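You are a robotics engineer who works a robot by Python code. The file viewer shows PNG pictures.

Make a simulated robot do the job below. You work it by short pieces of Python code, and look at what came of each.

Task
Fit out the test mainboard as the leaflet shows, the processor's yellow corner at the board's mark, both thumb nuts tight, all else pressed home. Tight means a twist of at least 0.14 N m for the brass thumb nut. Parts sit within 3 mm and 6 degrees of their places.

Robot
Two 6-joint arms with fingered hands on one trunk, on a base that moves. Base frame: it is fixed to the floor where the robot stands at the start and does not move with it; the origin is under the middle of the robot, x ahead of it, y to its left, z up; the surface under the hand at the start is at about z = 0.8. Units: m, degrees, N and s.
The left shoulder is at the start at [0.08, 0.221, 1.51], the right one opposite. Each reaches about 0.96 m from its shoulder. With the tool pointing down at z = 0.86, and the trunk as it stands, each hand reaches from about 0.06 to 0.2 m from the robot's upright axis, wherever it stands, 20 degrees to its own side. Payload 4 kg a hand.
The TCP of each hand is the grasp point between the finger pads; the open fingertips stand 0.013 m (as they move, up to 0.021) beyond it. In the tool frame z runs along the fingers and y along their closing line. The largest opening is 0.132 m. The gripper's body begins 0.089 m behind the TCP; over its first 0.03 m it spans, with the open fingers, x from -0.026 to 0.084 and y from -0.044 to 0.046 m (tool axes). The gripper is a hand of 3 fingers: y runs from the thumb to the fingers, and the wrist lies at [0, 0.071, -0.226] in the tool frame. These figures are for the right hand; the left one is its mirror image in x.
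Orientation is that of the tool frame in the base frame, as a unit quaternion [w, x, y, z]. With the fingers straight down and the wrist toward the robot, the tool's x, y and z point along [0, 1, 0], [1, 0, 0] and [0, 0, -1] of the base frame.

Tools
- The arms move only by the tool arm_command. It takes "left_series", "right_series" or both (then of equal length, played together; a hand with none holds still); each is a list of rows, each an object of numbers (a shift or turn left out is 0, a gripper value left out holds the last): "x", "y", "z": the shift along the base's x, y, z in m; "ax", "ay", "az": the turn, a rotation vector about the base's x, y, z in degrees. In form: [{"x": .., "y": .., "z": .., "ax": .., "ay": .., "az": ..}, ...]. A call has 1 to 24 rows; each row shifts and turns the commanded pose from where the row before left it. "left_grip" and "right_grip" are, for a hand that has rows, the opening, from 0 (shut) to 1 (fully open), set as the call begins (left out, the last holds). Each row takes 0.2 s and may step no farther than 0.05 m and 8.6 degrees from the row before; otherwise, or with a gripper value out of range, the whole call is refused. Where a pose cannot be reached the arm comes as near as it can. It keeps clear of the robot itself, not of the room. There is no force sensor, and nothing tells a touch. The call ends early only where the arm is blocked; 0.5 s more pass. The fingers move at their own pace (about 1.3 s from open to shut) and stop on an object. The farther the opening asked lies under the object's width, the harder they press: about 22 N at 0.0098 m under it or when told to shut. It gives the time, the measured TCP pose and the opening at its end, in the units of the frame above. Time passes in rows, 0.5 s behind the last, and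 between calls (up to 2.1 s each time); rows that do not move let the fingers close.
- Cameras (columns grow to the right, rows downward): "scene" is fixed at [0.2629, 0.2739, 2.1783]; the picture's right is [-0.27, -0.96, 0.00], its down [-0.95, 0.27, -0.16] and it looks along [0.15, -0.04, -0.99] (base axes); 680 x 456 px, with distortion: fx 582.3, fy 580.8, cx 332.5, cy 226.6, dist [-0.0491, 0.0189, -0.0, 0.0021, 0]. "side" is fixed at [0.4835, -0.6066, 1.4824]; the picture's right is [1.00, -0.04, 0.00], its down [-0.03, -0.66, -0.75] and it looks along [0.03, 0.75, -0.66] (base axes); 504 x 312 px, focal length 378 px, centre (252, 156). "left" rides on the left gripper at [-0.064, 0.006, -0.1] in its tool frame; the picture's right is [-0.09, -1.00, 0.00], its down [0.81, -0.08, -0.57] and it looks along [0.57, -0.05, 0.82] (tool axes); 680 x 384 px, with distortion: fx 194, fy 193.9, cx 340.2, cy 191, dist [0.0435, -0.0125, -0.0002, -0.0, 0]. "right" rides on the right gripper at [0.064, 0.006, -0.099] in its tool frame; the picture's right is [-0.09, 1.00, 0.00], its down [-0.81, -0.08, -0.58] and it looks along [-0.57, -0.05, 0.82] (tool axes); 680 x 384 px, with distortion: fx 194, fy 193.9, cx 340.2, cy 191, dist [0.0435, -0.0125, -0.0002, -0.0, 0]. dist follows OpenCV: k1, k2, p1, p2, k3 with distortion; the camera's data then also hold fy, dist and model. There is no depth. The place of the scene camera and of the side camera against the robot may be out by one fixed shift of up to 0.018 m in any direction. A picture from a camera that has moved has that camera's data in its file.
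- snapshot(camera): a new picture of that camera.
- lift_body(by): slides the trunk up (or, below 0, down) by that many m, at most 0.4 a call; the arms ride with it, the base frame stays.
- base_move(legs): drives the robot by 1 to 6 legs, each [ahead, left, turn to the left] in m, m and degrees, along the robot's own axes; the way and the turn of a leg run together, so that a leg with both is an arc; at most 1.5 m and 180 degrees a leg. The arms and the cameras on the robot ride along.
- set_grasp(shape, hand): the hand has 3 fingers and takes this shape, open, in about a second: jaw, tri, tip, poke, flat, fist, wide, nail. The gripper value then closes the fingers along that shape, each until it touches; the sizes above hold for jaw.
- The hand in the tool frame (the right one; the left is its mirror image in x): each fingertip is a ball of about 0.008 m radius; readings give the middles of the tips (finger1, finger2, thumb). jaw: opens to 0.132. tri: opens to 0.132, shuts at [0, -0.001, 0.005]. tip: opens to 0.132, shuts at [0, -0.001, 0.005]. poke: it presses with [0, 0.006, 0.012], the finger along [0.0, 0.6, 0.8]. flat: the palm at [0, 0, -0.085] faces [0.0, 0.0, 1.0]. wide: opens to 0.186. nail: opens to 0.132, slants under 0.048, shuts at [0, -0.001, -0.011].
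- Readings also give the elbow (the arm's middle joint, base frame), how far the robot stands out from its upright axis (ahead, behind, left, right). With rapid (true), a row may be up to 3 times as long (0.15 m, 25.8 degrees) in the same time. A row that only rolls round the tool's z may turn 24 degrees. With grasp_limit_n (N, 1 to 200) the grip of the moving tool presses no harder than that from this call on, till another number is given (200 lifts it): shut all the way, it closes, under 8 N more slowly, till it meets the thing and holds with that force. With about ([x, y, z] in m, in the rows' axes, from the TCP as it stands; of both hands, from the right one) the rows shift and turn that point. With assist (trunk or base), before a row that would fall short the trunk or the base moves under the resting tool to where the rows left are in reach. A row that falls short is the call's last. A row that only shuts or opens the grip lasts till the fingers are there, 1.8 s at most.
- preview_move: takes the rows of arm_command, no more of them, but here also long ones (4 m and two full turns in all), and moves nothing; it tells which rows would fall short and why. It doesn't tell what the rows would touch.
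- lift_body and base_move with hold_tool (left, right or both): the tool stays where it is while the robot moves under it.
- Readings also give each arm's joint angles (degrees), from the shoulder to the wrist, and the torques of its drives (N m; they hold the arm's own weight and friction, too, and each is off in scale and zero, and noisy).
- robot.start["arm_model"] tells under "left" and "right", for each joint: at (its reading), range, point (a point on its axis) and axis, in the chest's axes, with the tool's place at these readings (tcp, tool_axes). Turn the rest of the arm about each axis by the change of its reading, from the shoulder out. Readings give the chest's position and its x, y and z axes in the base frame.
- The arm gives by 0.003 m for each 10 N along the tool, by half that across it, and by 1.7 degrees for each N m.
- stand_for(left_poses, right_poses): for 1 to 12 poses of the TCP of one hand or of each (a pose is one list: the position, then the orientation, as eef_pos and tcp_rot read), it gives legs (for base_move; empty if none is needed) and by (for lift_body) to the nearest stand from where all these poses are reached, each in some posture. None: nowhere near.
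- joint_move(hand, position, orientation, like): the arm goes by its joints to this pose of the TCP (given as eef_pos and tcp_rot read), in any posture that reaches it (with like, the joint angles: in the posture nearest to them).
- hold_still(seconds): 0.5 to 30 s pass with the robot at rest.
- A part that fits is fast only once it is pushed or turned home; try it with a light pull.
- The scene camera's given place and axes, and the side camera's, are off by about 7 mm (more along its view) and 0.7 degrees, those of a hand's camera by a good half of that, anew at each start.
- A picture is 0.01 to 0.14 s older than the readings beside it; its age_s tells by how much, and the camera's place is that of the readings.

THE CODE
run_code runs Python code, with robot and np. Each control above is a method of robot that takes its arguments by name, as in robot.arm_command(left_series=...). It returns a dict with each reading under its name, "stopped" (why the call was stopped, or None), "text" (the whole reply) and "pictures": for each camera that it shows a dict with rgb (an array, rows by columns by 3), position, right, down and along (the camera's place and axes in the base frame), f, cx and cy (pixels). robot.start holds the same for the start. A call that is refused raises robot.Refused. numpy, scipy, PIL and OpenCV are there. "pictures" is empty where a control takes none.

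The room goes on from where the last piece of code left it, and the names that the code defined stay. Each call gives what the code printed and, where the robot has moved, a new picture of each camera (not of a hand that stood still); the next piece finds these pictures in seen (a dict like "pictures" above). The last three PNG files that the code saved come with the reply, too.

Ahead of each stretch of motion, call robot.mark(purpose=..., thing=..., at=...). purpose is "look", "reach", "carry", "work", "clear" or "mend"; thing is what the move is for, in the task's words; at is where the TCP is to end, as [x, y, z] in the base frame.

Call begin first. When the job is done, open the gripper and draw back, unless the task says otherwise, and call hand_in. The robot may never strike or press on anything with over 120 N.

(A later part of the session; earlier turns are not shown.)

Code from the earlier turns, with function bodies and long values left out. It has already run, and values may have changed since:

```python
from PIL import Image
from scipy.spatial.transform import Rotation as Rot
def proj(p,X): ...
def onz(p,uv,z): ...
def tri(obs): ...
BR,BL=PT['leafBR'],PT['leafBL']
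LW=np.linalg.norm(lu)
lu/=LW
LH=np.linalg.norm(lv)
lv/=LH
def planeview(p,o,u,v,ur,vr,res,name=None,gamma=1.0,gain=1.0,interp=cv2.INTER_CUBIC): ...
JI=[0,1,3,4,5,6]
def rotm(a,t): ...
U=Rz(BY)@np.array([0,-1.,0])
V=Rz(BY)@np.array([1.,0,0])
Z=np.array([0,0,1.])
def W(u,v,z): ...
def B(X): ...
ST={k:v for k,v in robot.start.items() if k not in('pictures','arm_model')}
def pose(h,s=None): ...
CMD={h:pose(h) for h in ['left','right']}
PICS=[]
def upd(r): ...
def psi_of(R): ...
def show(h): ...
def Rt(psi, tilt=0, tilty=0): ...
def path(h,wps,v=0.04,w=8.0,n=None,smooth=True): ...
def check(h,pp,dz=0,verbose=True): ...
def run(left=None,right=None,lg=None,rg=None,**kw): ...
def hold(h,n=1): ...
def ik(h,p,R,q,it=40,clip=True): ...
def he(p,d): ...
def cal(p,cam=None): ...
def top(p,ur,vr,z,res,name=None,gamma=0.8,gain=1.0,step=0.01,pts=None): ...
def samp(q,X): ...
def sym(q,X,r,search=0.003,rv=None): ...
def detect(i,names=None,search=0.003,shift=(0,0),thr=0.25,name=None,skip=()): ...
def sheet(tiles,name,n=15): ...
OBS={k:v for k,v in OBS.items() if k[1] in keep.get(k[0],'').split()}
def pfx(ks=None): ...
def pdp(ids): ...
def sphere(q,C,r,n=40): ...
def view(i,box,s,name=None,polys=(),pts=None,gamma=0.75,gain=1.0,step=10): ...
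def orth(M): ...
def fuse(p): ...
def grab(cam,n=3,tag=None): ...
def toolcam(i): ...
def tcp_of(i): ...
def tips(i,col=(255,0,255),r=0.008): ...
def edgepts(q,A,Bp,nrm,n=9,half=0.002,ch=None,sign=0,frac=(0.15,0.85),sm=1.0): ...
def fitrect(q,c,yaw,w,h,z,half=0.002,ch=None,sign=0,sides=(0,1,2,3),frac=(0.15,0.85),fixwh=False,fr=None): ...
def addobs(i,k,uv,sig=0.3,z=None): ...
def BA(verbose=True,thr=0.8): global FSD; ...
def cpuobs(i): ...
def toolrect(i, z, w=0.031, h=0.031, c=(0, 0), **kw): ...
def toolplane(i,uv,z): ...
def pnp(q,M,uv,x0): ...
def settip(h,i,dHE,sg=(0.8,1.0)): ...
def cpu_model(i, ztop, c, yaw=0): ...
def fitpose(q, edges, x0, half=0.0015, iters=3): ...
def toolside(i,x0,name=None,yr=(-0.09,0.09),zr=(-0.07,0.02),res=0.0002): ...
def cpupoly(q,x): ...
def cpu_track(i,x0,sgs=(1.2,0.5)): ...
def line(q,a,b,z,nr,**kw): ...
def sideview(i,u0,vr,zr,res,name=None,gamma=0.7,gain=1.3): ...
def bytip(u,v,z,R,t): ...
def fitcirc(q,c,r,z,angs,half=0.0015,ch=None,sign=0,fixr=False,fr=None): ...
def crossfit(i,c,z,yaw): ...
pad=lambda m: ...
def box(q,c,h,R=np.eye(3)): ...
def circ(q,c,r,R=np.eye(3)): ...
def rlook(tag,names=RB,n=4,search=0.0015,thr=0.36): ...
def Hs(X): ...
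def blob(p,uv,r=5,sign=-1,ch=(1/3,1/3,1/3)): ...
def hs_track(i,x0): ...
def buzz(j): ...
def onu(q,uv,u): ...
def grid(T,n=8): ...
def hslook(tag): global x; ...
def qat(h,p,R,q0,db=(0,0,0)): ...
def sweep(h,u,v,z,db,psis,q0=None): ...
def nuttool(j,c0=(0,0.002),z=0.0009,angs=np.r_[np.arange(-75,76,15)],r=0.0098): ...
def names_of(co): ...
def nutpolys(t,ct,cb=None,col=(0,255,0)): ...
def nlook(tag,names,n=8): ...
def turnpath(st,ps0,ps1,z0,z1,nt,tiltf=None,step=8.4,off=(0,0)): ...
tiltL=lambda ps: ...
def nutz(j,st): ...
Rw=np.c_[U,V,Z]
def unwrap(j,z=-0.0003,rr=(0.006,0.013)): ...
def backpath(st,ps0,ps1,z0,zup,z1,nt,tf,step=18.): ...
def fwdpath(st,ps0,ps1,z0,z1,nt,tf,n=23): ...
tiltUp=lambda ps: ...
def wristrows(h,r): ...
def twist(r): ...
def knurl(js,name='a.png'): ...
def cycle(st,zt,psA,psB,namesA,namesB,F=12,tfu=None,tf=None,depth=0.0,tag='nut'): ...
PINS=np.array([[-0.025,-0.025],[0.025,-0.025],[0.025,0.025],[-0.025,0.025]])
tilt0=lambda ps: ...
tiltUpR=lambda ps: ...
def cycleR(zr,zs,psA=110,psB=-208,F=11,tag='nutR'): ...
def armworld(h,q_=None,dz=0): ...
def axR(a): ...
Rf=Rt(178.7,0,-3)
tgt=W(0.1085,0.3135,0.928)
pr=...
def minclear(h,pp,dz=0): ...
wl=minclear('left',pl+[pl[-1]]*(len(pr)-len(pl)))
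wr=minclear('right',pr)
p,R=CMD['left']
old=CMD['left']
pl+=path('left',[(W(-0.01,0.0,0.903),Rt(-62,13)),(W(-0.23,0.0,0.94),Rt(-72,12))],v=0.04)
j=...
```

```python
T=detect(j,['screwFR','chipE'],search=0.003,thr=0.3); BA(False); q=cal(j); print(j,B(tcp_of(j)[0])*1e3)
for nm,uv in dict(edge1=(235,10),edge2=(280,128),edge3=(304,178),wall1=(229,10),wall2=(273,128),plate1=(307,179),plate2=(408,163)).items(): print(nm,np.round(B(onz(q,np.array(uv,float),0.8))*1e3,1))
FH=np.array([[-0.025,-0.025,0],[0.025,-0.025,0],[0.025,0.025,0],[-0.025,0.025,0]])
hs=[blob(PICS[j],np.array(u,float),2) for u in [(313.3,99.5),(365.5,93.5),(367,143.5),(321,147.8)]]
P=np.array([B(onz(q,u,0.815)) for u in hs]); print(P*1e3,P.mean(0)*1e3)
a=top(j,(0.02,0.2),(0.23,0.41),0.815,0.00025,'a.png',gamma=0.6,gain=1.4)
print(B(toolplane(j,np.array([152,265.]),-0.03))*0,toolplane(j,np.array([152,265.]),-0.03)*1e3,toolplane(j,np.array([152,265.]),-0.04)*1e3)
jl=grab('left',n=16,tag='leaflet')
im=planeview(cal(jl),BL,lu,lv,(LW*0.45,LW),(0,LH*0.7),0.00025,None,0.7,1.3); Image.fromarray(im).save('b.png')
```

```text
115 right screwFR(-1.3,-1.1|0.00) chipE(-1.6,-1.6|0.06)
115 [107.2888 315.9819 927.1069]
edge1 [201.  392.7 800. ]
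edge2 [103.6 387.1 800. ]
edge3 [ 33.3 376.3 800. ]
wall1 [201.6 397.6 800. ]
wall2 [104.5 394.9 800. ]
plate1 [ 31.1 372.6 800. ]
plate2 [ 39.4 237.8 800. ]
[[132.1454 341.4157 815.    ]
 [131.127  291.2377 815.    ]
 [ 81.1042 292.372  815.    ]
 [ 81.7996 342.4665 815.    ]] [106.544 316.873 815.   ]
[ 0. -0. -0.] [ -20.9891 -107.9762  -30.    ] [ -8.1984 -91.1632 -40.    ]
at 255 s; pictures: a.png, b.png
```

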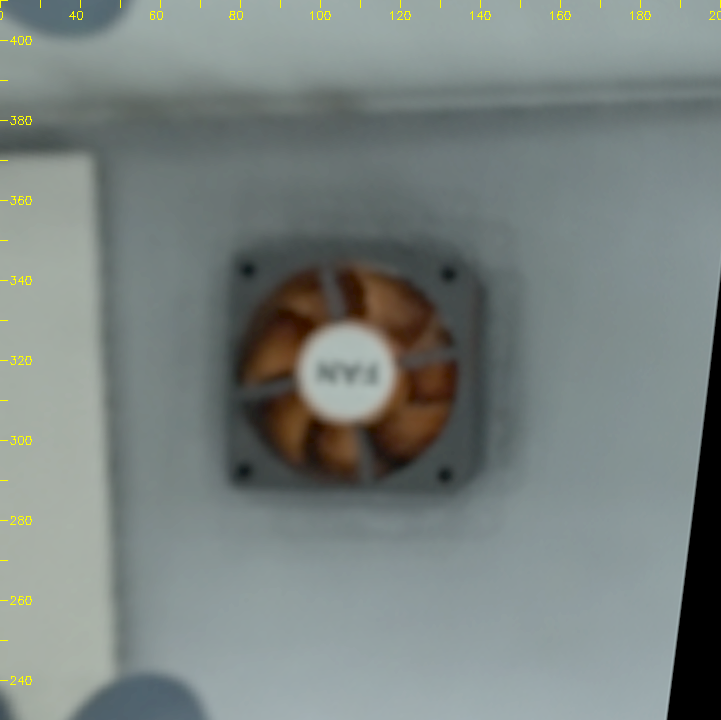

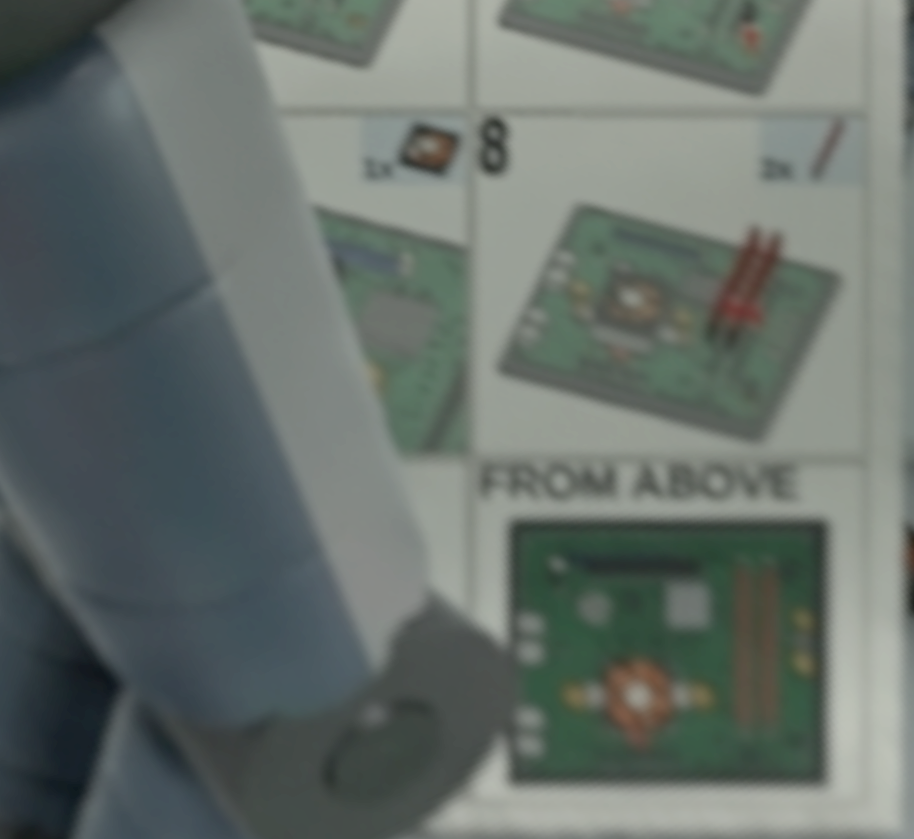

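```python
robot.mark(purpose='reach',thing='fan',at=[float(x) for x in W(0.1065,0.3169,0.816)])
r=upd(robot.lift_body(by=-0.08))
for h in ('left','right'): CMD[h]=pose(h)
show('right'); show('left')
j=grab('right',n=8,tag='fan hover'); q=cal(j)
def fantrack(j,x0):
    t=toolcam(j); uv0=proj(t,FH@Rot.from_rotvec(x0[3:]).as_matrix().T+x0[:3]); uv=np.array([blob(PICS[j],u,3) for u in uv0]); return uv0,uv
uv0=proj(q,np.array([W(*p_) for p_ in P])); uv=np.array([blob(PICS[j],u,3) for u in uv0])
P2=np.array([B(onz(q,u,0.815)) for u in uv]); print(P2*1e3,P2.mean(0)*1e3)
view(j,[270,100,420,230],7,'a.png',gamma=0.6,gain=1.4,polys=[(np.array([u-[1,1],u+[1,1]]),(0,255,0)) for u in uv])
```

```text
right t 256.9 uvz [0.1077 0.3158 0.8469] psi 178.8 zax [-0.0565 -0.0026] w 0.0768 
   meas-cmd mm [0. 0. 0.] rot [0. 0. 0.] q [-12.3, 28.0, 0.0, 49.3, -9.8, -38.2, -160.0] tq [1.79, 25.66, 2.17, 7.47, -0.22, 0.71, -0.09] 
   tips [[0.0121, 0.0453, 0.0046], [-0.0115, 0.0457, 0.0038], [0.0, -0.0465, 0.0043]] chest [0.2072, -0.0054, 1.4998]
left t 256.9 uvz [-0.2294  0.0029  0.8574] psi -72.2 zax [0.1999 0.0687] w 0.0198 
   meas-cmd mm [0. 0. 0.] rot [0. 0. 0.] q [-0.3, -14.6, 0.0, 105.5, -26.9, -98.9, -74.0] tq [2.12, 6.03, -0.32, 7.26, -0.41, -0.13, 0.26] 
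   tips [[-0.012, 0.0188, 0.0054], [0.0119, 0.0181, 0.0043], [-0.0001, -0.0185, 0.0036]] chest [0.2072, -0.0054, 1.4998]
[[131.6624 341.0168 815.    ]
 [130.6598 290.9105 815.    ]
 [ 80.6783 292.1036 815.    ]
 [ 81.7205 342.1837 815.    ]] [106.1803 316.5537 815.    ]
at 257 s; pictures: scene, right, left, side, a.png
```

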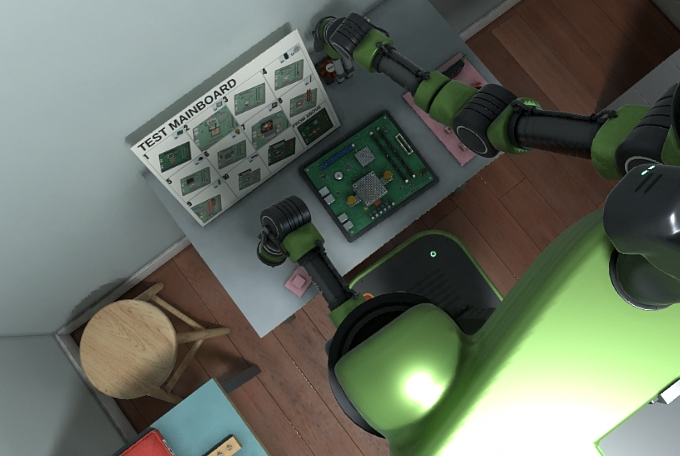

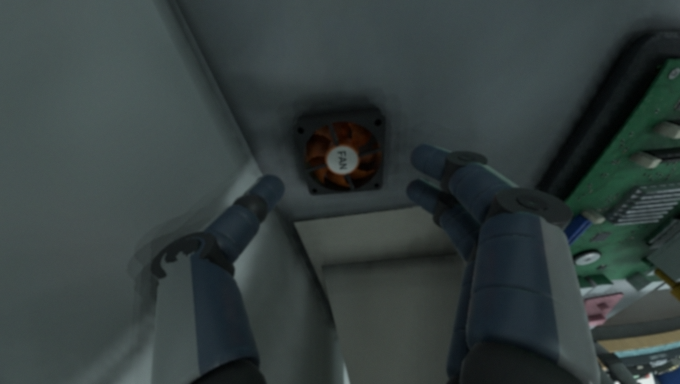

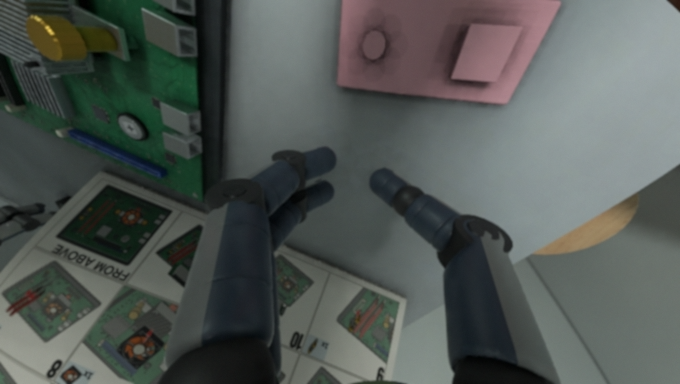

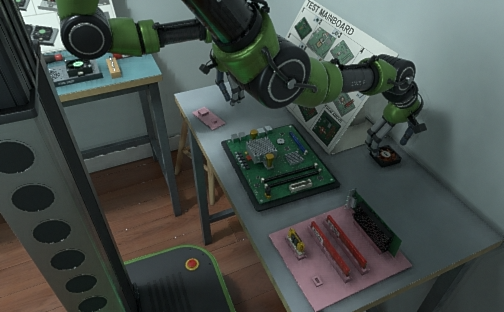

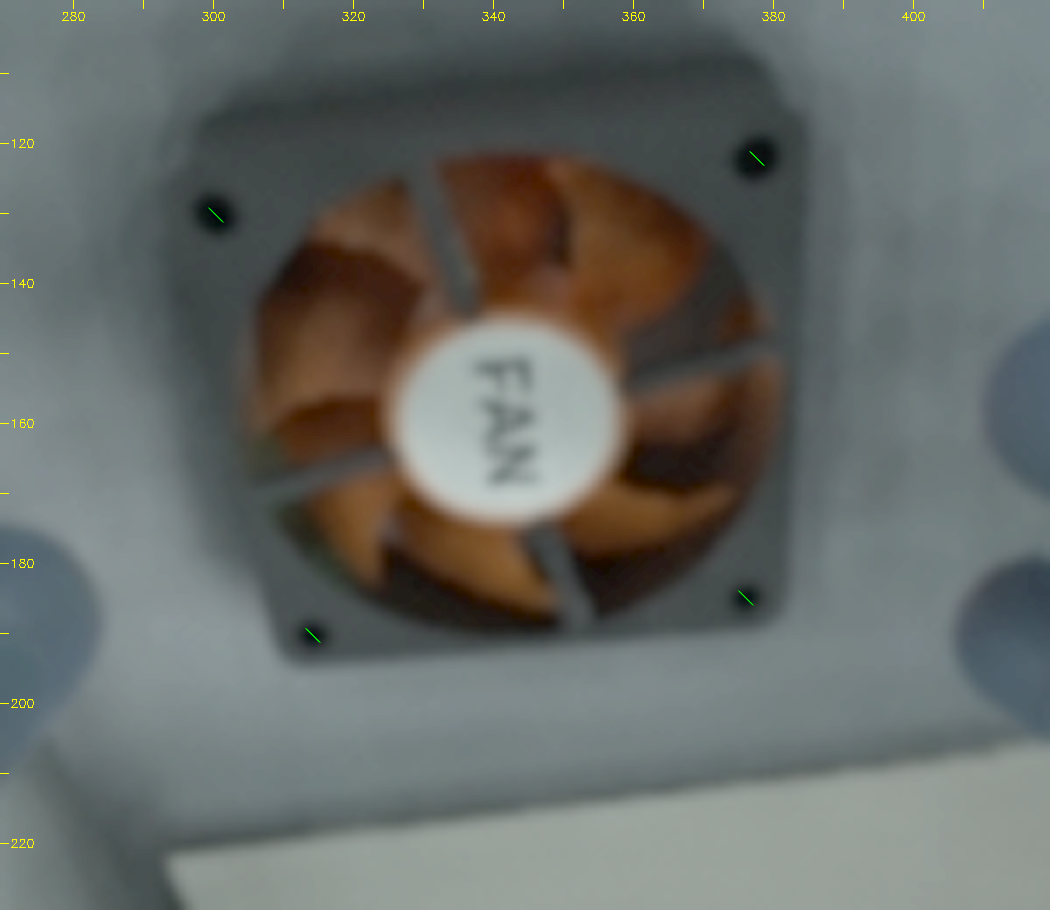

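```python
CMD['right']=tcp_of(j); Rf=Rt(178.75,0,-3)
tgt=bytip(0.1062,0.31655,0.8105,Rf,[0,-0.0004,0.0045]); print(B(tgt)*1e3)
pp=path('right',[(tgt+Z*0.008,Rf),(tgt,Rf)],v=[0.012,0.005],smooth=False)
assert check('right',pp)
run(right=pp,rg=0.54); show('right')
j=grab('right',n=6,tag='fan around')
def fanpose(j,xw=None,x0=None):
    t=toolcam(j)
    if x0 is None:
        p,R=tcp_of(j); x0=np.r_[R.T@(xw[0]-p),Rot.from_matrix(R.T@xw[1]).as_rotvec()]
    uv0=proj(t,FH@Rot.from_rotvec(x0[3:]).as_matrix().T+x0[:3]); uv=np.array([blob(PICS[j],u,4) for u in uv0])
    x_,e=pnp(t,FH,uv,np.array(x0,float)); print(j,'fan in tool',np.round(x_[:3]*1e3,2),np.round(np.degrees(x_[3:]),2),'res',np.round(e,1)); return x_,uv
xf,uv=fanpose(j,xw=(W(0.1062,0.31655,0.815),Rt(178.75)))
view(j,[260,110,430,250],6,'a.png',gamma=0.6,gain=1.4,polys=[(np.array([u-[1,1],u+[1,1]]),(0,255,0)) for u in uv]+tips(j))
```

```text
[106.4267 316.145  814.9938]
right n 4 ok min [ -13.   29.   37.  -13.  -36. -159.] max [ -12.   32.   46.  -11.  -30. -156.] end [ -13.   32.   37.  -13.  -30. -156.] e 0.0000
right t 258.7 uvz [0.1064 0.3171 0.8147] psi 178.9 zax [-0.0516  0.0008] w 0.0711 
   meas-cmd mm [ 0.   0.9 -0.3] rot [-0.05 -0.    0.14] q [-12.4, 32.1, 0.0, 36.5, -13.2, -29.5, -156.2] tq [2.11, 22.87, 1.37, 6.53, -0.23, 0.06, -0.29] 
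   tips [[0.0119, 0.0429, 0.0051], [-0.0116, 0.0426, 0.005], [0.0005, -0.0452, 0.0048]] chest [0.2073, -0.0052, 1.4998]
118 fan in tool [-0.15  0.54  0.24] [-0.07  2.71  0.06] res [ 0. -0.  0.  0.  0. -0. -0.  0.]
at 259 s; pictures: scene, right, side, a.png
```

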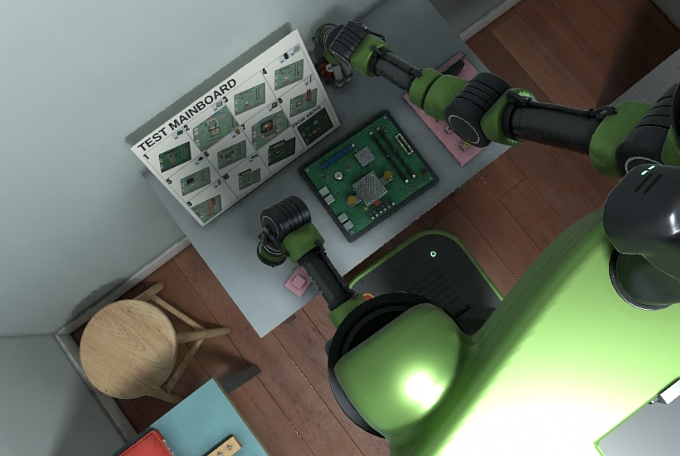

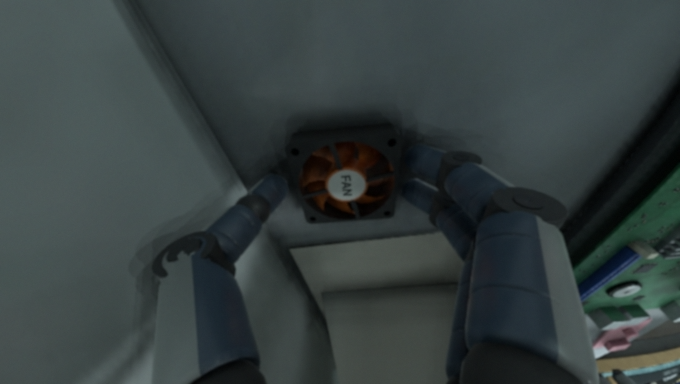

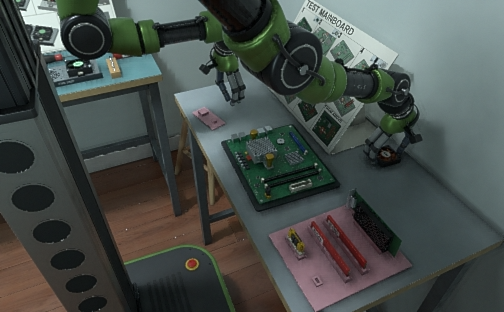

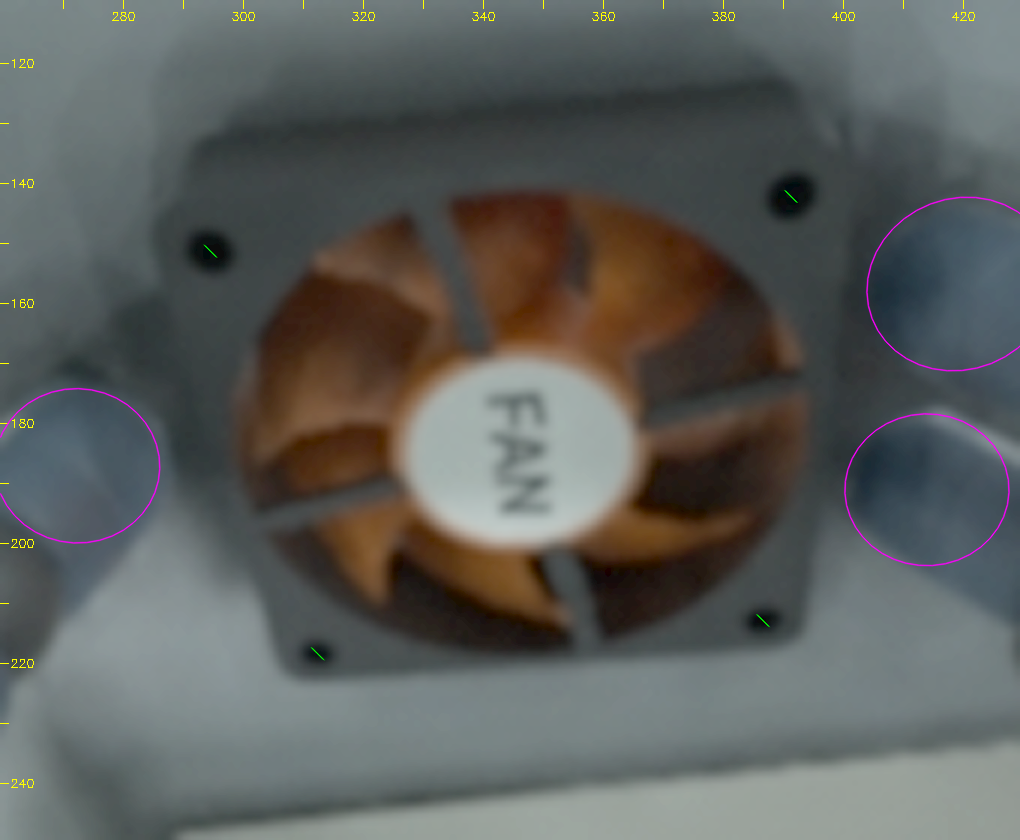

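```python
run(right=hold('right',1),rg=0,grasp_limit_n=10); show('right')
j=grab('right',n=6,tag='fan shut'); xf,uv=fanpose(j,x0=xf)
if xf[2]<0.002 and ST['right_width']>0.05:
    robot.mark(purpose='carry',thing='fan',at=[float(x) for x in W(-0.0008,0.0022,0.869)])
    upd(robot.lift_body(by=0.08)); 
    for h in ('left','right'): CMD[h]=pose(h)
    show('right'); j=grab('right',n=6,tag='fan lifted'); xf,uv=fanpose(j,x0=xf)
view(j,[260,110,430,250],6,'a.png',gamma=0.6,gain=1.4,polys=[(np.array([u-[1,1],u+[1,1]]),(0,255,0)) for u in uv]+tips(j))
```

```text
right t 260.1 uvz [0.1076 0.3155 0.8158] psi 178.9 zax [-0.0477 -0.0014] w 0.056 
   meas-cmd mm [ 1.2 -0.7  0.8] rot [-0.3   0.04  0.15] q [-12.4, 32.0, 0.0, 36.5, -13.2, -29.7, -156.3] tq [1.67, 25.22, 1.78, 6.9, -0.33, 0.91, -0.14] 
   tips [[0.0129, 0.0384, 0.0055], [-0.0119, 0.0376, 0.0054], [-0.0001, -0.0348, 0.0038]] chest [0.2068, -0.0054, 1.4998]
119 fan in tool [-0.98  1.18 -0.24] [1.1  2.46 0.87] res [ 0.1  0.  -0.  -0.   0.  -0.  -0.1  0. ]
right t 261.6 uvz [0.109  0.3153 0.8934] psi 178.9 zax [-0.0527  0.0024] w 0.0558 
   meas-cmd mm [0. 0. 0.] rot [0. 0. 0.] q [-12.4, 31.6, 0.0, 37.2, -13.0, -29.7, -156.5] tq [2.03, 25.41, 2.02, 7.38, -0.02, 0.36, -0.3] 
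   tips [[0.0129, 0.0384, 0.0055], [-0.0119, 0.0376, 0.0054], [-0.0001, -0.0348, 0.0038]] chest [0.2085, -0.0075, 1.5782]
120 fan in tool [-0.93  1.13 -0.32] [1.31 2.63 0.9 ] res [ 0.1  0.  -0.1 -0.1  0.   0.  -0.1  0. ]
at 262 s; pictures: scene, right, left, side, a.png
```

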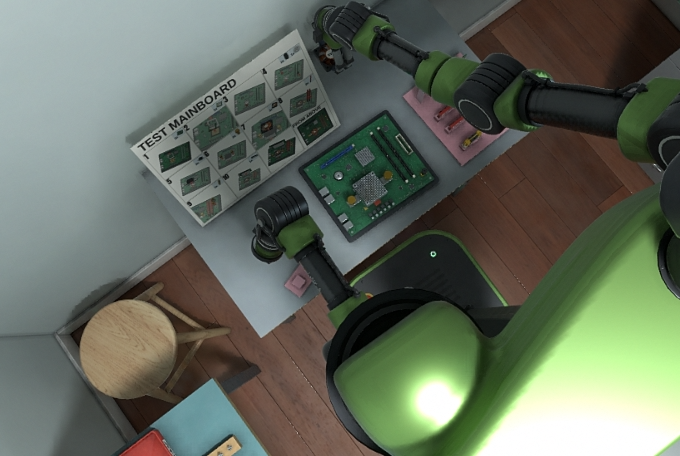

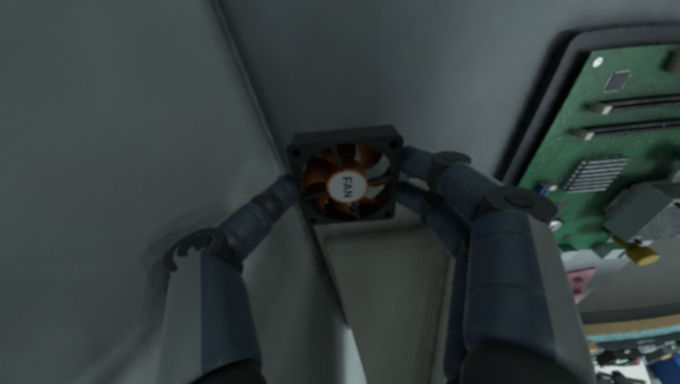

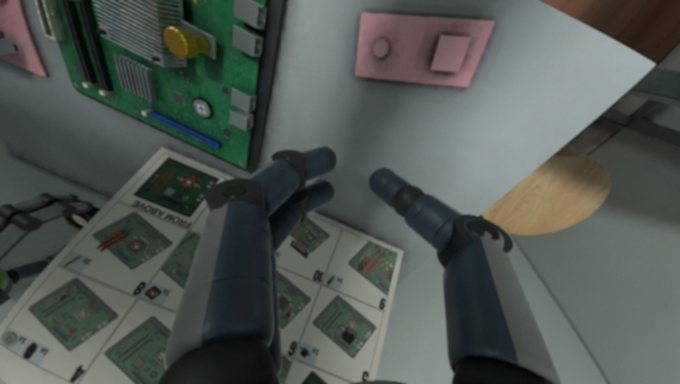

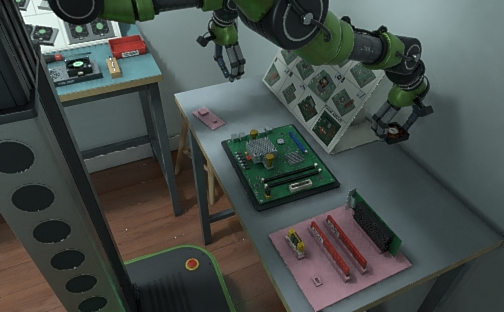

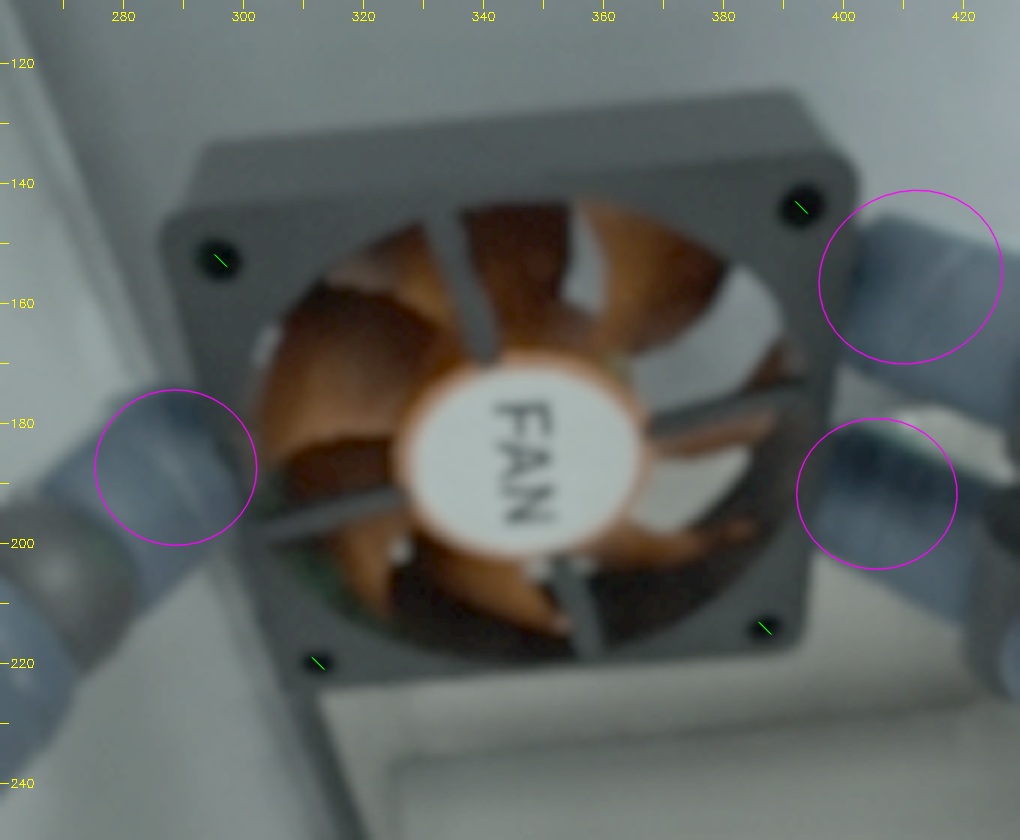

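```python
ids=[96,97,98,99,100,101,102,104,106,108,111,112,88,90,91]
PW=[]
for d in PINS:
    X=W(-0.0008+d[0],0.0022+d[1],0.8573); ob=[]
    for i in ids:
        q=cal(i); uv=proj(q,X)
        if not(8<uv[0]<672 and 8<uv[1]<376): continue
        u2=blob(PICS[i],uv,4); I=PICS[i]['rgb'].astype(float).mean(2); x_,y_=int(round(u2[0])),int(round(u2[1]))
        ring=np.median(I[y_-6:y_+7,x_-6:x_+7])
        if np.linalg.norm(u2-uv)<2 and I[y_,x_]<0.55*ring: ob.append((q,u2))
    X,e=tri(ob); PW.append(B(X)); print(len(ob),B(X)*1e3,np.round(np.abs(e).max(),1))
PW=np.array(PW); cc=PW.mean(0); yawc=np.degrees(np.sum(PINS[:,0]*(PW[:,1]-cc[1])-PINS[:,1]*(PW[:,0]-cc[0]))/np.sum(PINS**2)); print(cc*1e3,yawc)
def tool_for(xt,pos,Rw_):
    R=Rw_@Rot.from_rotvec(xt[3:]).as_matrix().T; return pos-R@xt[:3],R
tgt=tool_for(xf,W(cc[0],cc[1],0.880),Rt(yawc))
pp=path('right',[(W(0.13,0.235,0.90),Rt(165,0,-3)),(W(0.135,0.135,0.90),Rt(115,3,-2)),(W(0.075,0.045,0.895),Rt(55,8,-2)),(W(0.02,0.008,0.89),Rt(15,5,-2)),tgt],v=0.04,w=8.4)
check('right',pp); print(B(tgt[0])*1e3)
```

```text
7 [-25.2624 -22.2082 858.0012] 0.9
7 [ 24.0843 -22.5059 857.4429] 0.7
13 [ 24.137   27.1021 857.705 ] 2.1
5 [-25.6906  27.1186 858.0354] 1.7
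[ -0.6829   2.3766 857.7961] 0.017581248815859693
right n 23 BAD min [ -36.    3.   47.  -37. -116. -152.] max [-13.  26.  81.  21. -35.  37.] end [ -36.    9.   69.   21. -112.   37.] e 0.0000
[ -1.5746   1.2424 879.6122]
at 262 s; pictures: none, as the robot has not moved
```

```python
pp=path('right',[(W(0.13,0.235,0.90),Rt(165,0,-3)),(W(0.135,0.135,0.90),Rt(115,3,-2)),(W(0.075,0.045,0.892),Rt(55,9,-2)),(W(0.025,0.010,0.886),Rt(20,7,-2)),tgt],v=0.04,w=8.4)
if check('right',pp):
    run(right=pp); show('right')
    j=grab('right',n=8,tag='fan over pins'); xf,uv=fanpose(j,x0=xf)
    T=detect(j,['chipA','chipB','chipC','chipD','chipE','chipF','screwFR','screwNR','screwFL','screwNL','cap0','cap1','cap2','cap3','cap4','cap5'],search=0.003,thr=0.3); sheet(T,'b.png')
    Image.fromarray(PICS[j]['rgb']).resize((1360,768),Image.LANCZOS).save('a.png')
```

```text
right n 23 ok min [ -36.    2.   47.  -37. -115. -152.] max [-13.  26.  81.  21. -35.  37.] end [ -36.    9.   69.   21. -112.   37.] e 0.0000
right t 266.8 uvz [-0.0042  0.0017  0.8812] psi 1.0 zax [0.0441 0.0243] w 0.0555 
   meas-cmd mm [-2.6  0.4  1.6] rot [ 0.1  -0.02  0.04] q [-35.6, 8.9, 0.0, 69.7, 20.5, -111.5, 37.4] tq [1.32, 15.44, 2.24, 7.22, 0.4, -0.91, -0.14] 
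   tips [[0.0126, 0.0367, 0.0047], [-0.0119, 0.0376, 0.0054], [-0.0001, -0.0348, 0.0038]] chest [0.2068, -0.0075, 1.5786]
121 fan in tool [-1.27  0.85  0.32] [0.64 2.56 0.67] res [ 0.2 -0.1 -0.   0.2  0.1 -0.2 -0.3  0.2]
121 right chipA(0.2,0.0|0.25) chipB(0.2,-0.2|0.09) chipC(0.3,-0.2|0.10) chipD(-2.1,-0.6|0.08) chipE!(-4.8,2.1|0.14) chipF(-0.5,-1.5|0.29) screwFR!(-4.5,-3.1|0.14) screwNR(0.5,-0.6|0.01) screwNL!(-3.0,-3.0|2.00) cap0(0.3,-0.7|0.01) cap1(0.3,-0.6|0.01) cap2(0.2,-0.6|0.01) cap3(0.3,-0.7|0.01) cap4(0.2,-0.9|0.02) cap5(0.7,0.7|0.05)
at 267 s; pictures: scene, right, side, b.png, a.png
```

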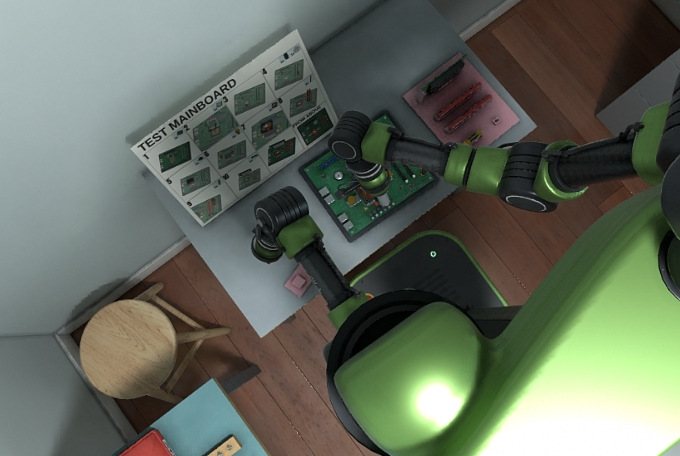

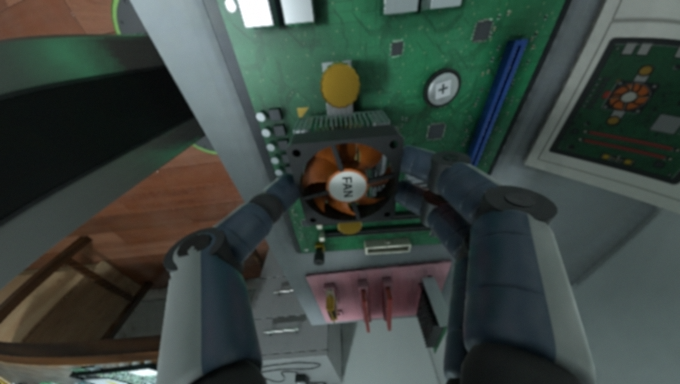

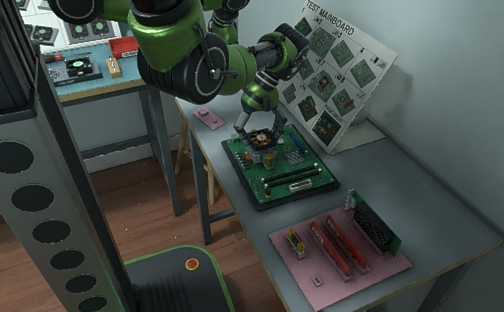

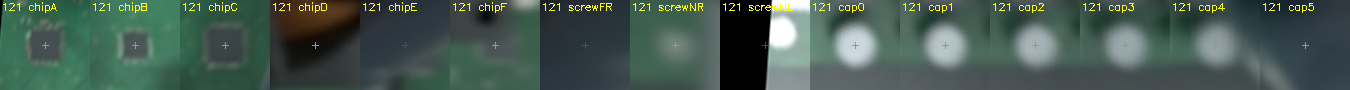

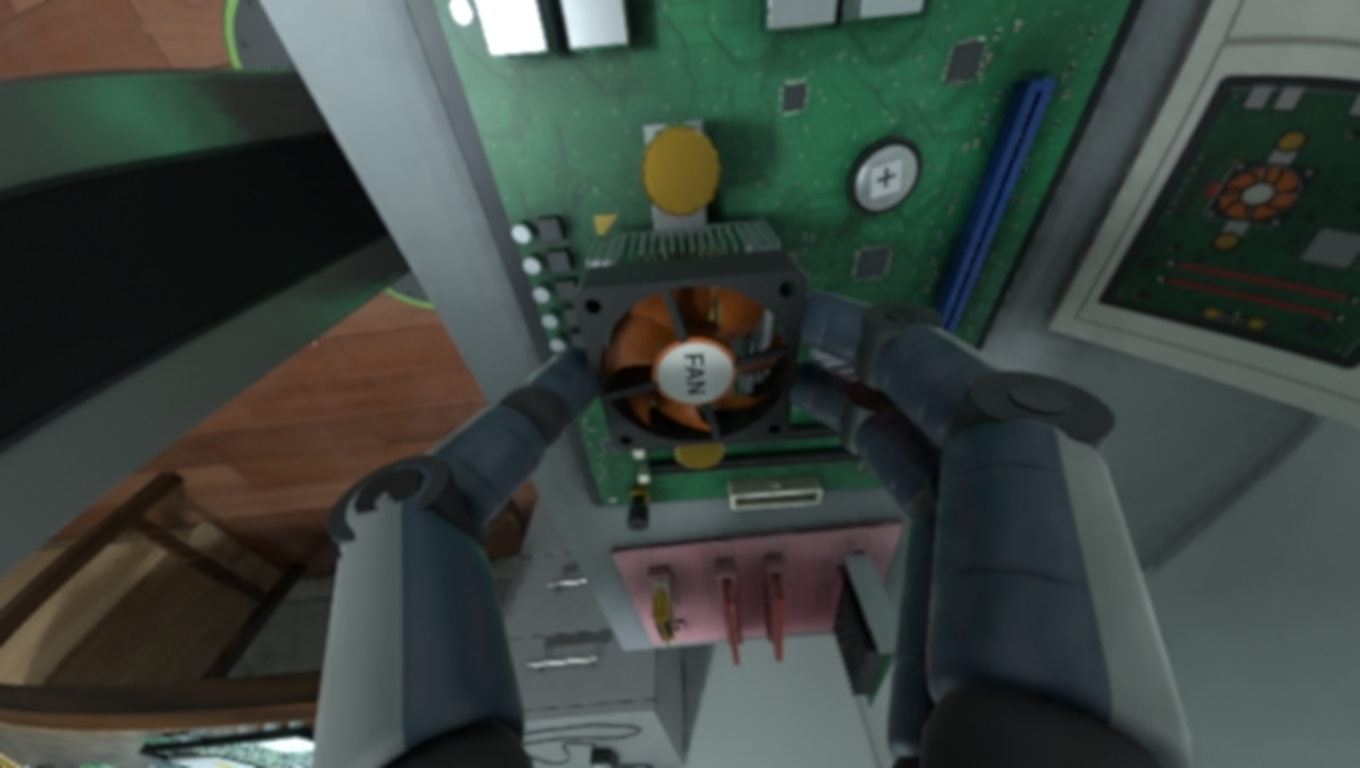

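```python
for k in ('chipD','chipF','cap4','cap5'): OBS.pop((121,k),None)
BA(False)
def fanpose(j,xw=None,x0=None,r=3):
    t=toolcam(j); uv0=proj(t,FH@Rot.from_rotvec(x0[3:]).as_matrix().T+x0[:3]); uv=np.array([blob(PICS[j],blob(PICS[j],u,r),r) for u in uv0])
    x_,e=pnp(t,FH,uv,np.array(x0,float)); p,R=tcp_of(j); Rf_=R@Rot.from_rotvec(x_[3:]).as_matrix(); cf=p+R@x_[:3]
    print(j,'fan in tool',np.round(x_[:3]*1e3,2),np.round(np.degrees(x_[3:]),2),'res',np.round(e,1),'\n  tcp',B(p)*1e3,'top',B(cf)*1e3,'bottom',B(cf+Rf_[:,2]*0.015)*1e3,'yaw %.2f'%psi_of(Rf_),'tilt',np.round(np.degrees([Rf_[:,2]@U,Rf_[:,2]@V]),2)); return x_,uv
xf,uv=fanpose(121,x0=xf)
q=cal(121); p,R=tcp_of(121)
polys=[(np.array([u-[1,1],u+[1,1]]),(0,255,0)) for u in uv]+[(box(toolcam(121),xf[:3]+Rot.from_rotvec(xf[3:]).as_matrix()@[0,0,0.0075],[0.03,0.03,0.0075],Rot.from_rotvec(xf[3:]).as_matrix()),(0,255,255)),(box(q,W(cc[0],cc[1],0.8393),[0.03,0.03,0.0147],Rw),(255,0,255))]
view(121,[275,100,420,235],8,'a.png',gamma=0.6,gain=1.4,polys=polys)
```

```text
121 fan in tool [-1.29  0.81  0.5 ] [0.5  2.38 0.64] res [ 0.2 -0.1 -0.   0.2  0.1 -0.2 -0.3  0.2] 
  tcp [ -4.1306   1.6846 881.4535] top [ -2.8299   2.5275 881.0354] bottom [ -2.7945   2.7718 866.0374] yaw 0.35 tilt [0.14 0.93]
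at 267 s; pictures: a.png
```

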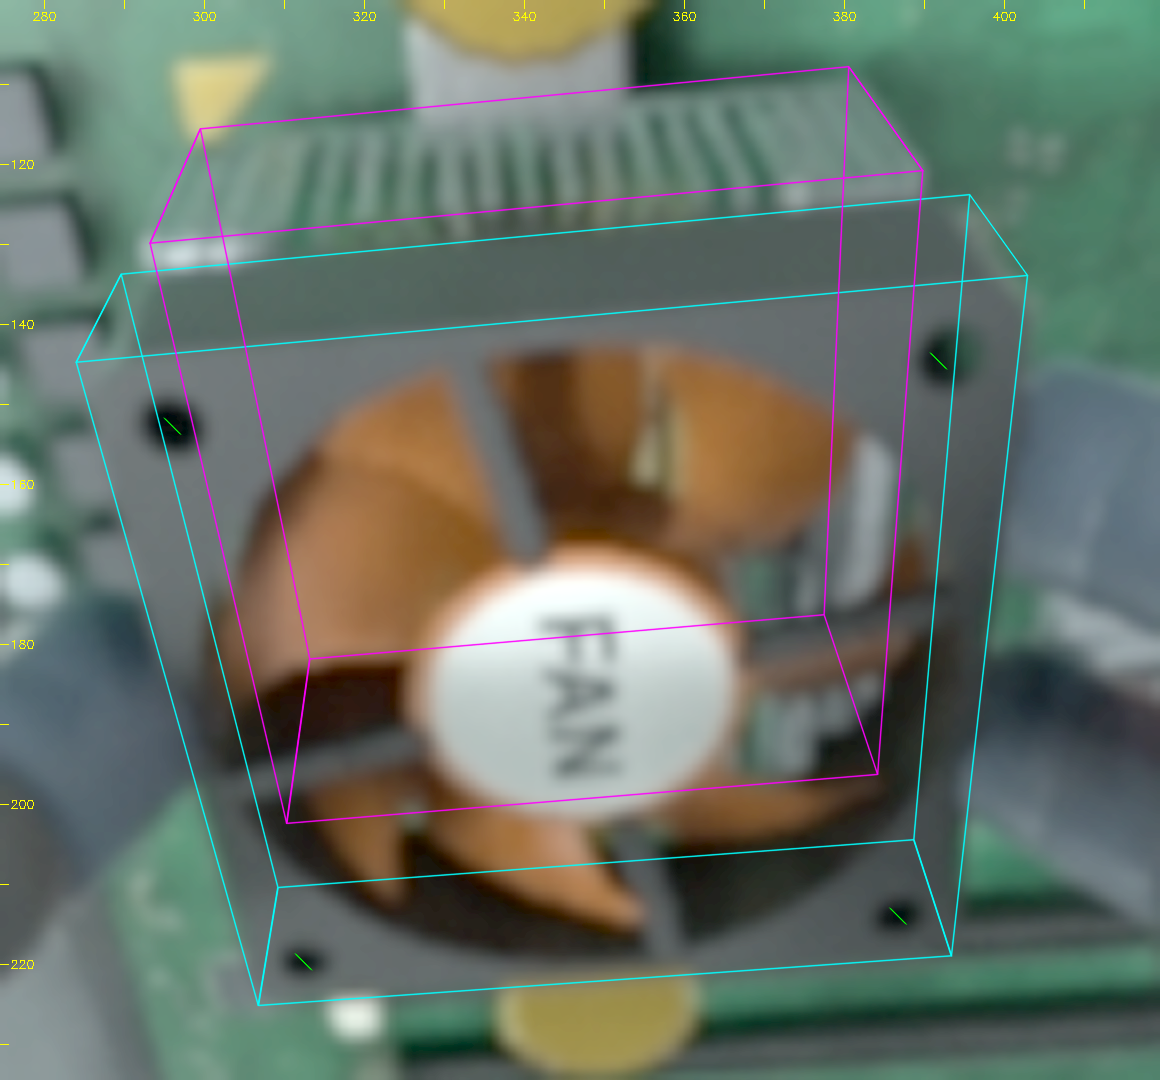

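```python
xf,uv=fanpose(120,x0=xf,r=4); xf0=xf.copy()
CMD['right']=tcp_of(121)
t1=tool_for(xf0,W(cc[0],cc[1],0.8790),Rt(0)); t2=tool_for(xf0,W(cc[0],cc[1],0.8768),Rt(0))
run(right=[t1,t2])
FN=['chipA','chipB','chipC','cap0','cap1','cap2','cap3']
def fanlook(tag):
    j=grab('right',n=8,tag=tag); T=detect(j,FN,search=0.002,thr=0.32); BA(False); p,R=tcp_of(j)
    Rf_=R@Rot.from_rotvec(xf0[3:]).as_matrix(); cf=p+R@xf0[:3]
    print('tcp',B(p)*1e3,'cmd',B(CMD['right'][0])*1e3,'| as held: top',B(cf)*1e3,'bottom',B(cf+Rf_[:,2]*0.015)*1e3,'yaw %.2f'%psi_of(Rf_),'tilt',np.round(np.degrees([Rf_[:,2]@U,Rf_[:,2]@V]),2))
    x_,uv=fanpose(j,x0=xf0,r=4); q=cal(j)
    polys=[(np.array([u-[1,1],u+[1,1]]),(0,255,0)) for u in uv]+[(box(q,W(cc[0],cc[1],0.8615),[0.03,0.03,0.0075],Rw),(255,0,255))]
    view(j,[275,100,420,235],8,'a.png',gamma=0.6,gain=1.4,polys=polys); return j
j=fanlook('fan above pins')
```

```text
120 fan in tool [-0.87  1.16 -0.29] [1.31 2.58 0.89] res [ 0.1  0.  -0.1 -0.1  0.   0.  -0.1  0. ] 
  tcp [108.4576 316.0843 893.6852] top [107.578  314.9446 894.0197] bottom [107.4884 315.2985 879.0241] yaw 177.95 tilt [-0.34  1.35]
122 right chipA(0.2,0.7|0.20) chipB(0.1,0.5|0.08) chipC(0.4,0.5|0.13) cap0(0.1,-0.0|0.01) cap1(0.2,-0.1|0.01) cap2(0.2,0.0|0.01) cap3(0.2,-0.1|0.01)
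tcp [ -0.9865   1.7076 876.7035] cmd [ -1.5237   1.2143 876.4439] | as held: top [ -0.1477   2.8716 877.0583] bottom [ -0.1567   2.8617 862.0583] yaw 0.10 tilt [-0.03 -0.04]
122 fan in tool [-1.06  0.43  0.37] [-0.02  2.79  0.68] res [ 0.1 -0.2  0.   0.2  0.1 -0.3 -0.3  0.2] 
  tcp [ -0.9865   1.7076 876.7035] top [  0.0784   2.1673 876.3908] bottom [  0.0121   2.5041 861.3947] yaw 0.35 tilt [-0.25  1.29]
at 268 s; pictures: scene, right, side, a.png
```

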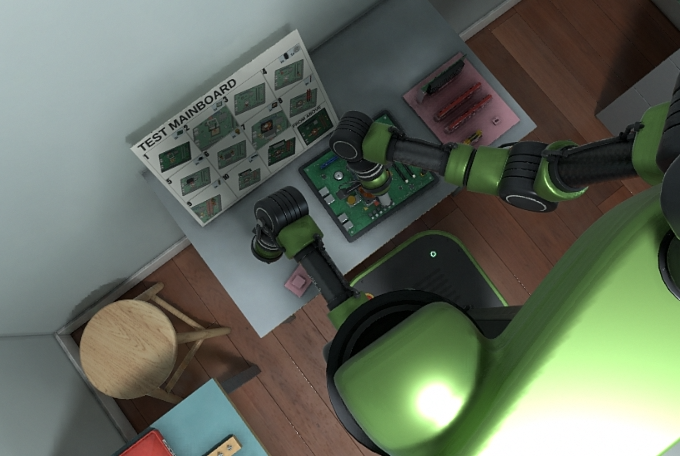

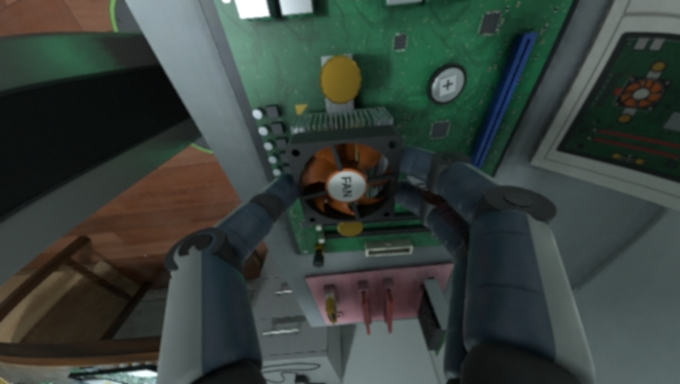

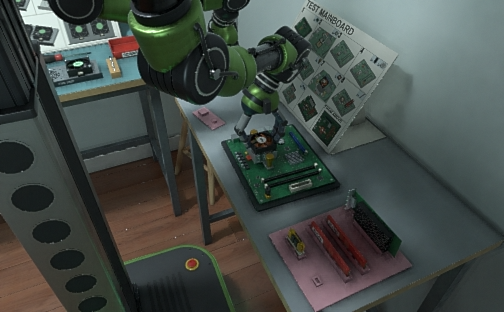

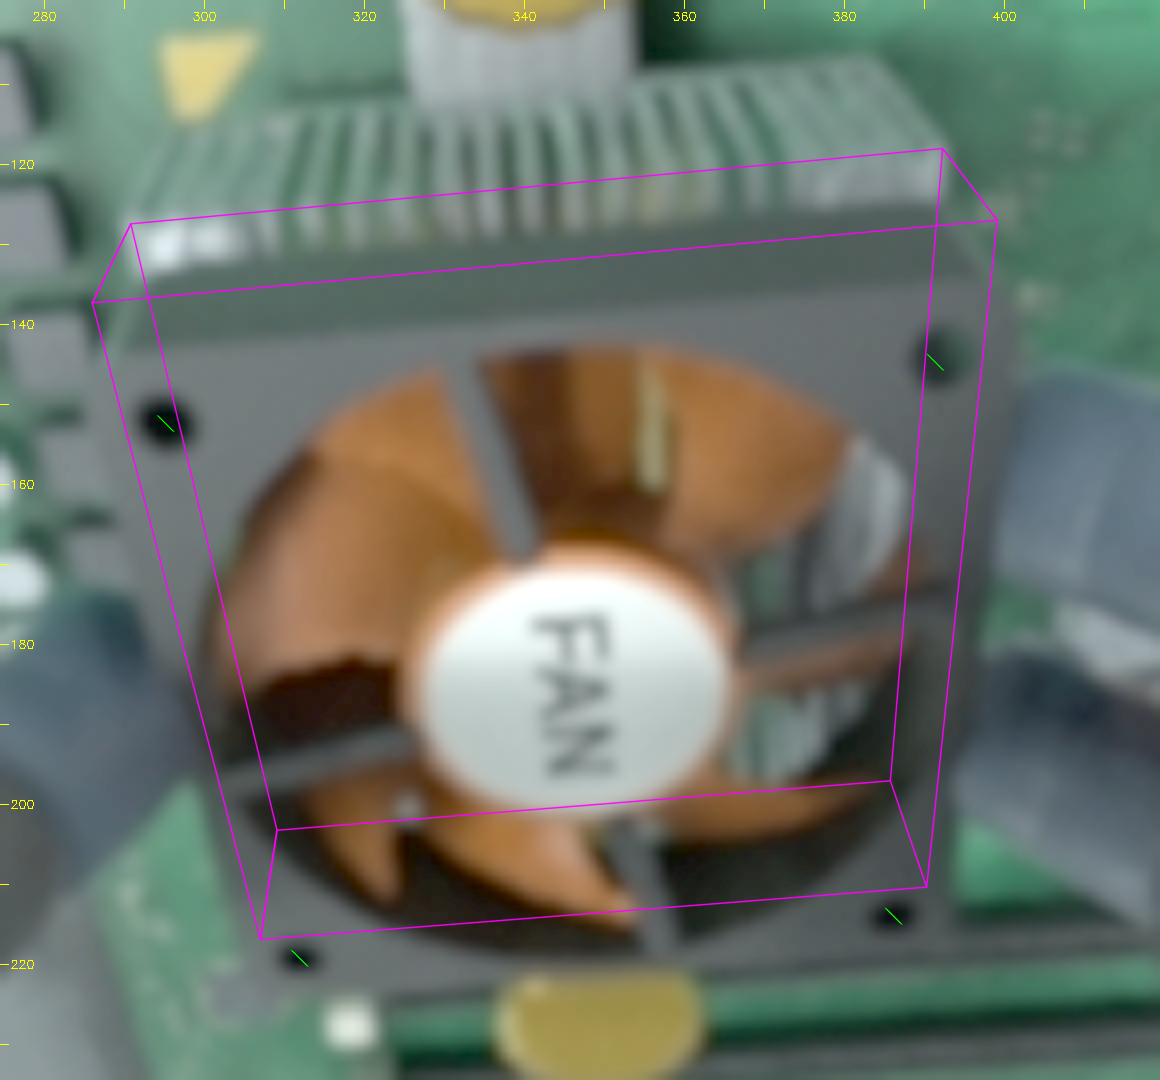

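```python
CMD['right']=tcp_of(j); p,R=CMD['right']; p=p-U*0.0006; R=rotm(Z,np.radians(-0.15))@R
run(right=[(p-Z*0.001,R),(p-Z*0.004,R),(p-Z*0.007,R),(p-Z*0.010,R)])
j=fanlook('fan down'); show('right')
```

```text
123 right chipA(0.9,-0.5|0.19) chipB(1.0,-0.6|0.10) chipC(1.1,-0.5|0.08) cap0(1.1,-0.7|0.01) cap1(1.0,-0.8|0.01) cap2(1.2,-0.8|0.00) cap3(1.2,-0.7|0.01)
tcp [ -1.8699   1.388  868.9267] cmd [ -1.5865   1.7076 866.7035] | as held: top [ -1.0205   2.5446 869.2809] bottom [ -1.0376   2.5334 854.2809] yaw -0.41 tilt [-0.07 -0.04]
123 fan in tool [-1.07  0.43 -0.48] [0.82 2.47 0.74] res [ 0.1 -0.1  0.   0.1  0.1 -0.2 -0.2  0.2] 
  tcp [ -1.8699   1.388  868.9267] top [ -0.8218   1.8173 869.4648] bottom [ -0.8089   1.9332 854.4653] yaw -0.25 tilt [0.05 0.44]
right t 268.9 uvz [-0.0007  0.      0.8688] psi 0.6 zax [0.0453 0.0225] w 0.0554 
   meas-cmd mm [ 0.9 -1.7  2.1] rot [-0.04 -0.03 -0.3 ] q [-35.3, 9.6, 0.0, 66.4, 20.3, -109.3, 36.6] tq [2.04, 13.5, 2.16, 5.07, 0.36, 0.41, -0.39] 
   tips [[0.0126, 0.0367, 0.0047], [-0.0122, 0.0356, 0.0046], [0.0003, -0.0361, 0.0039]] chest [0.2069, -0.0071, 1.5786]
at 269 s; pictures: scene, right, side, a.png
```

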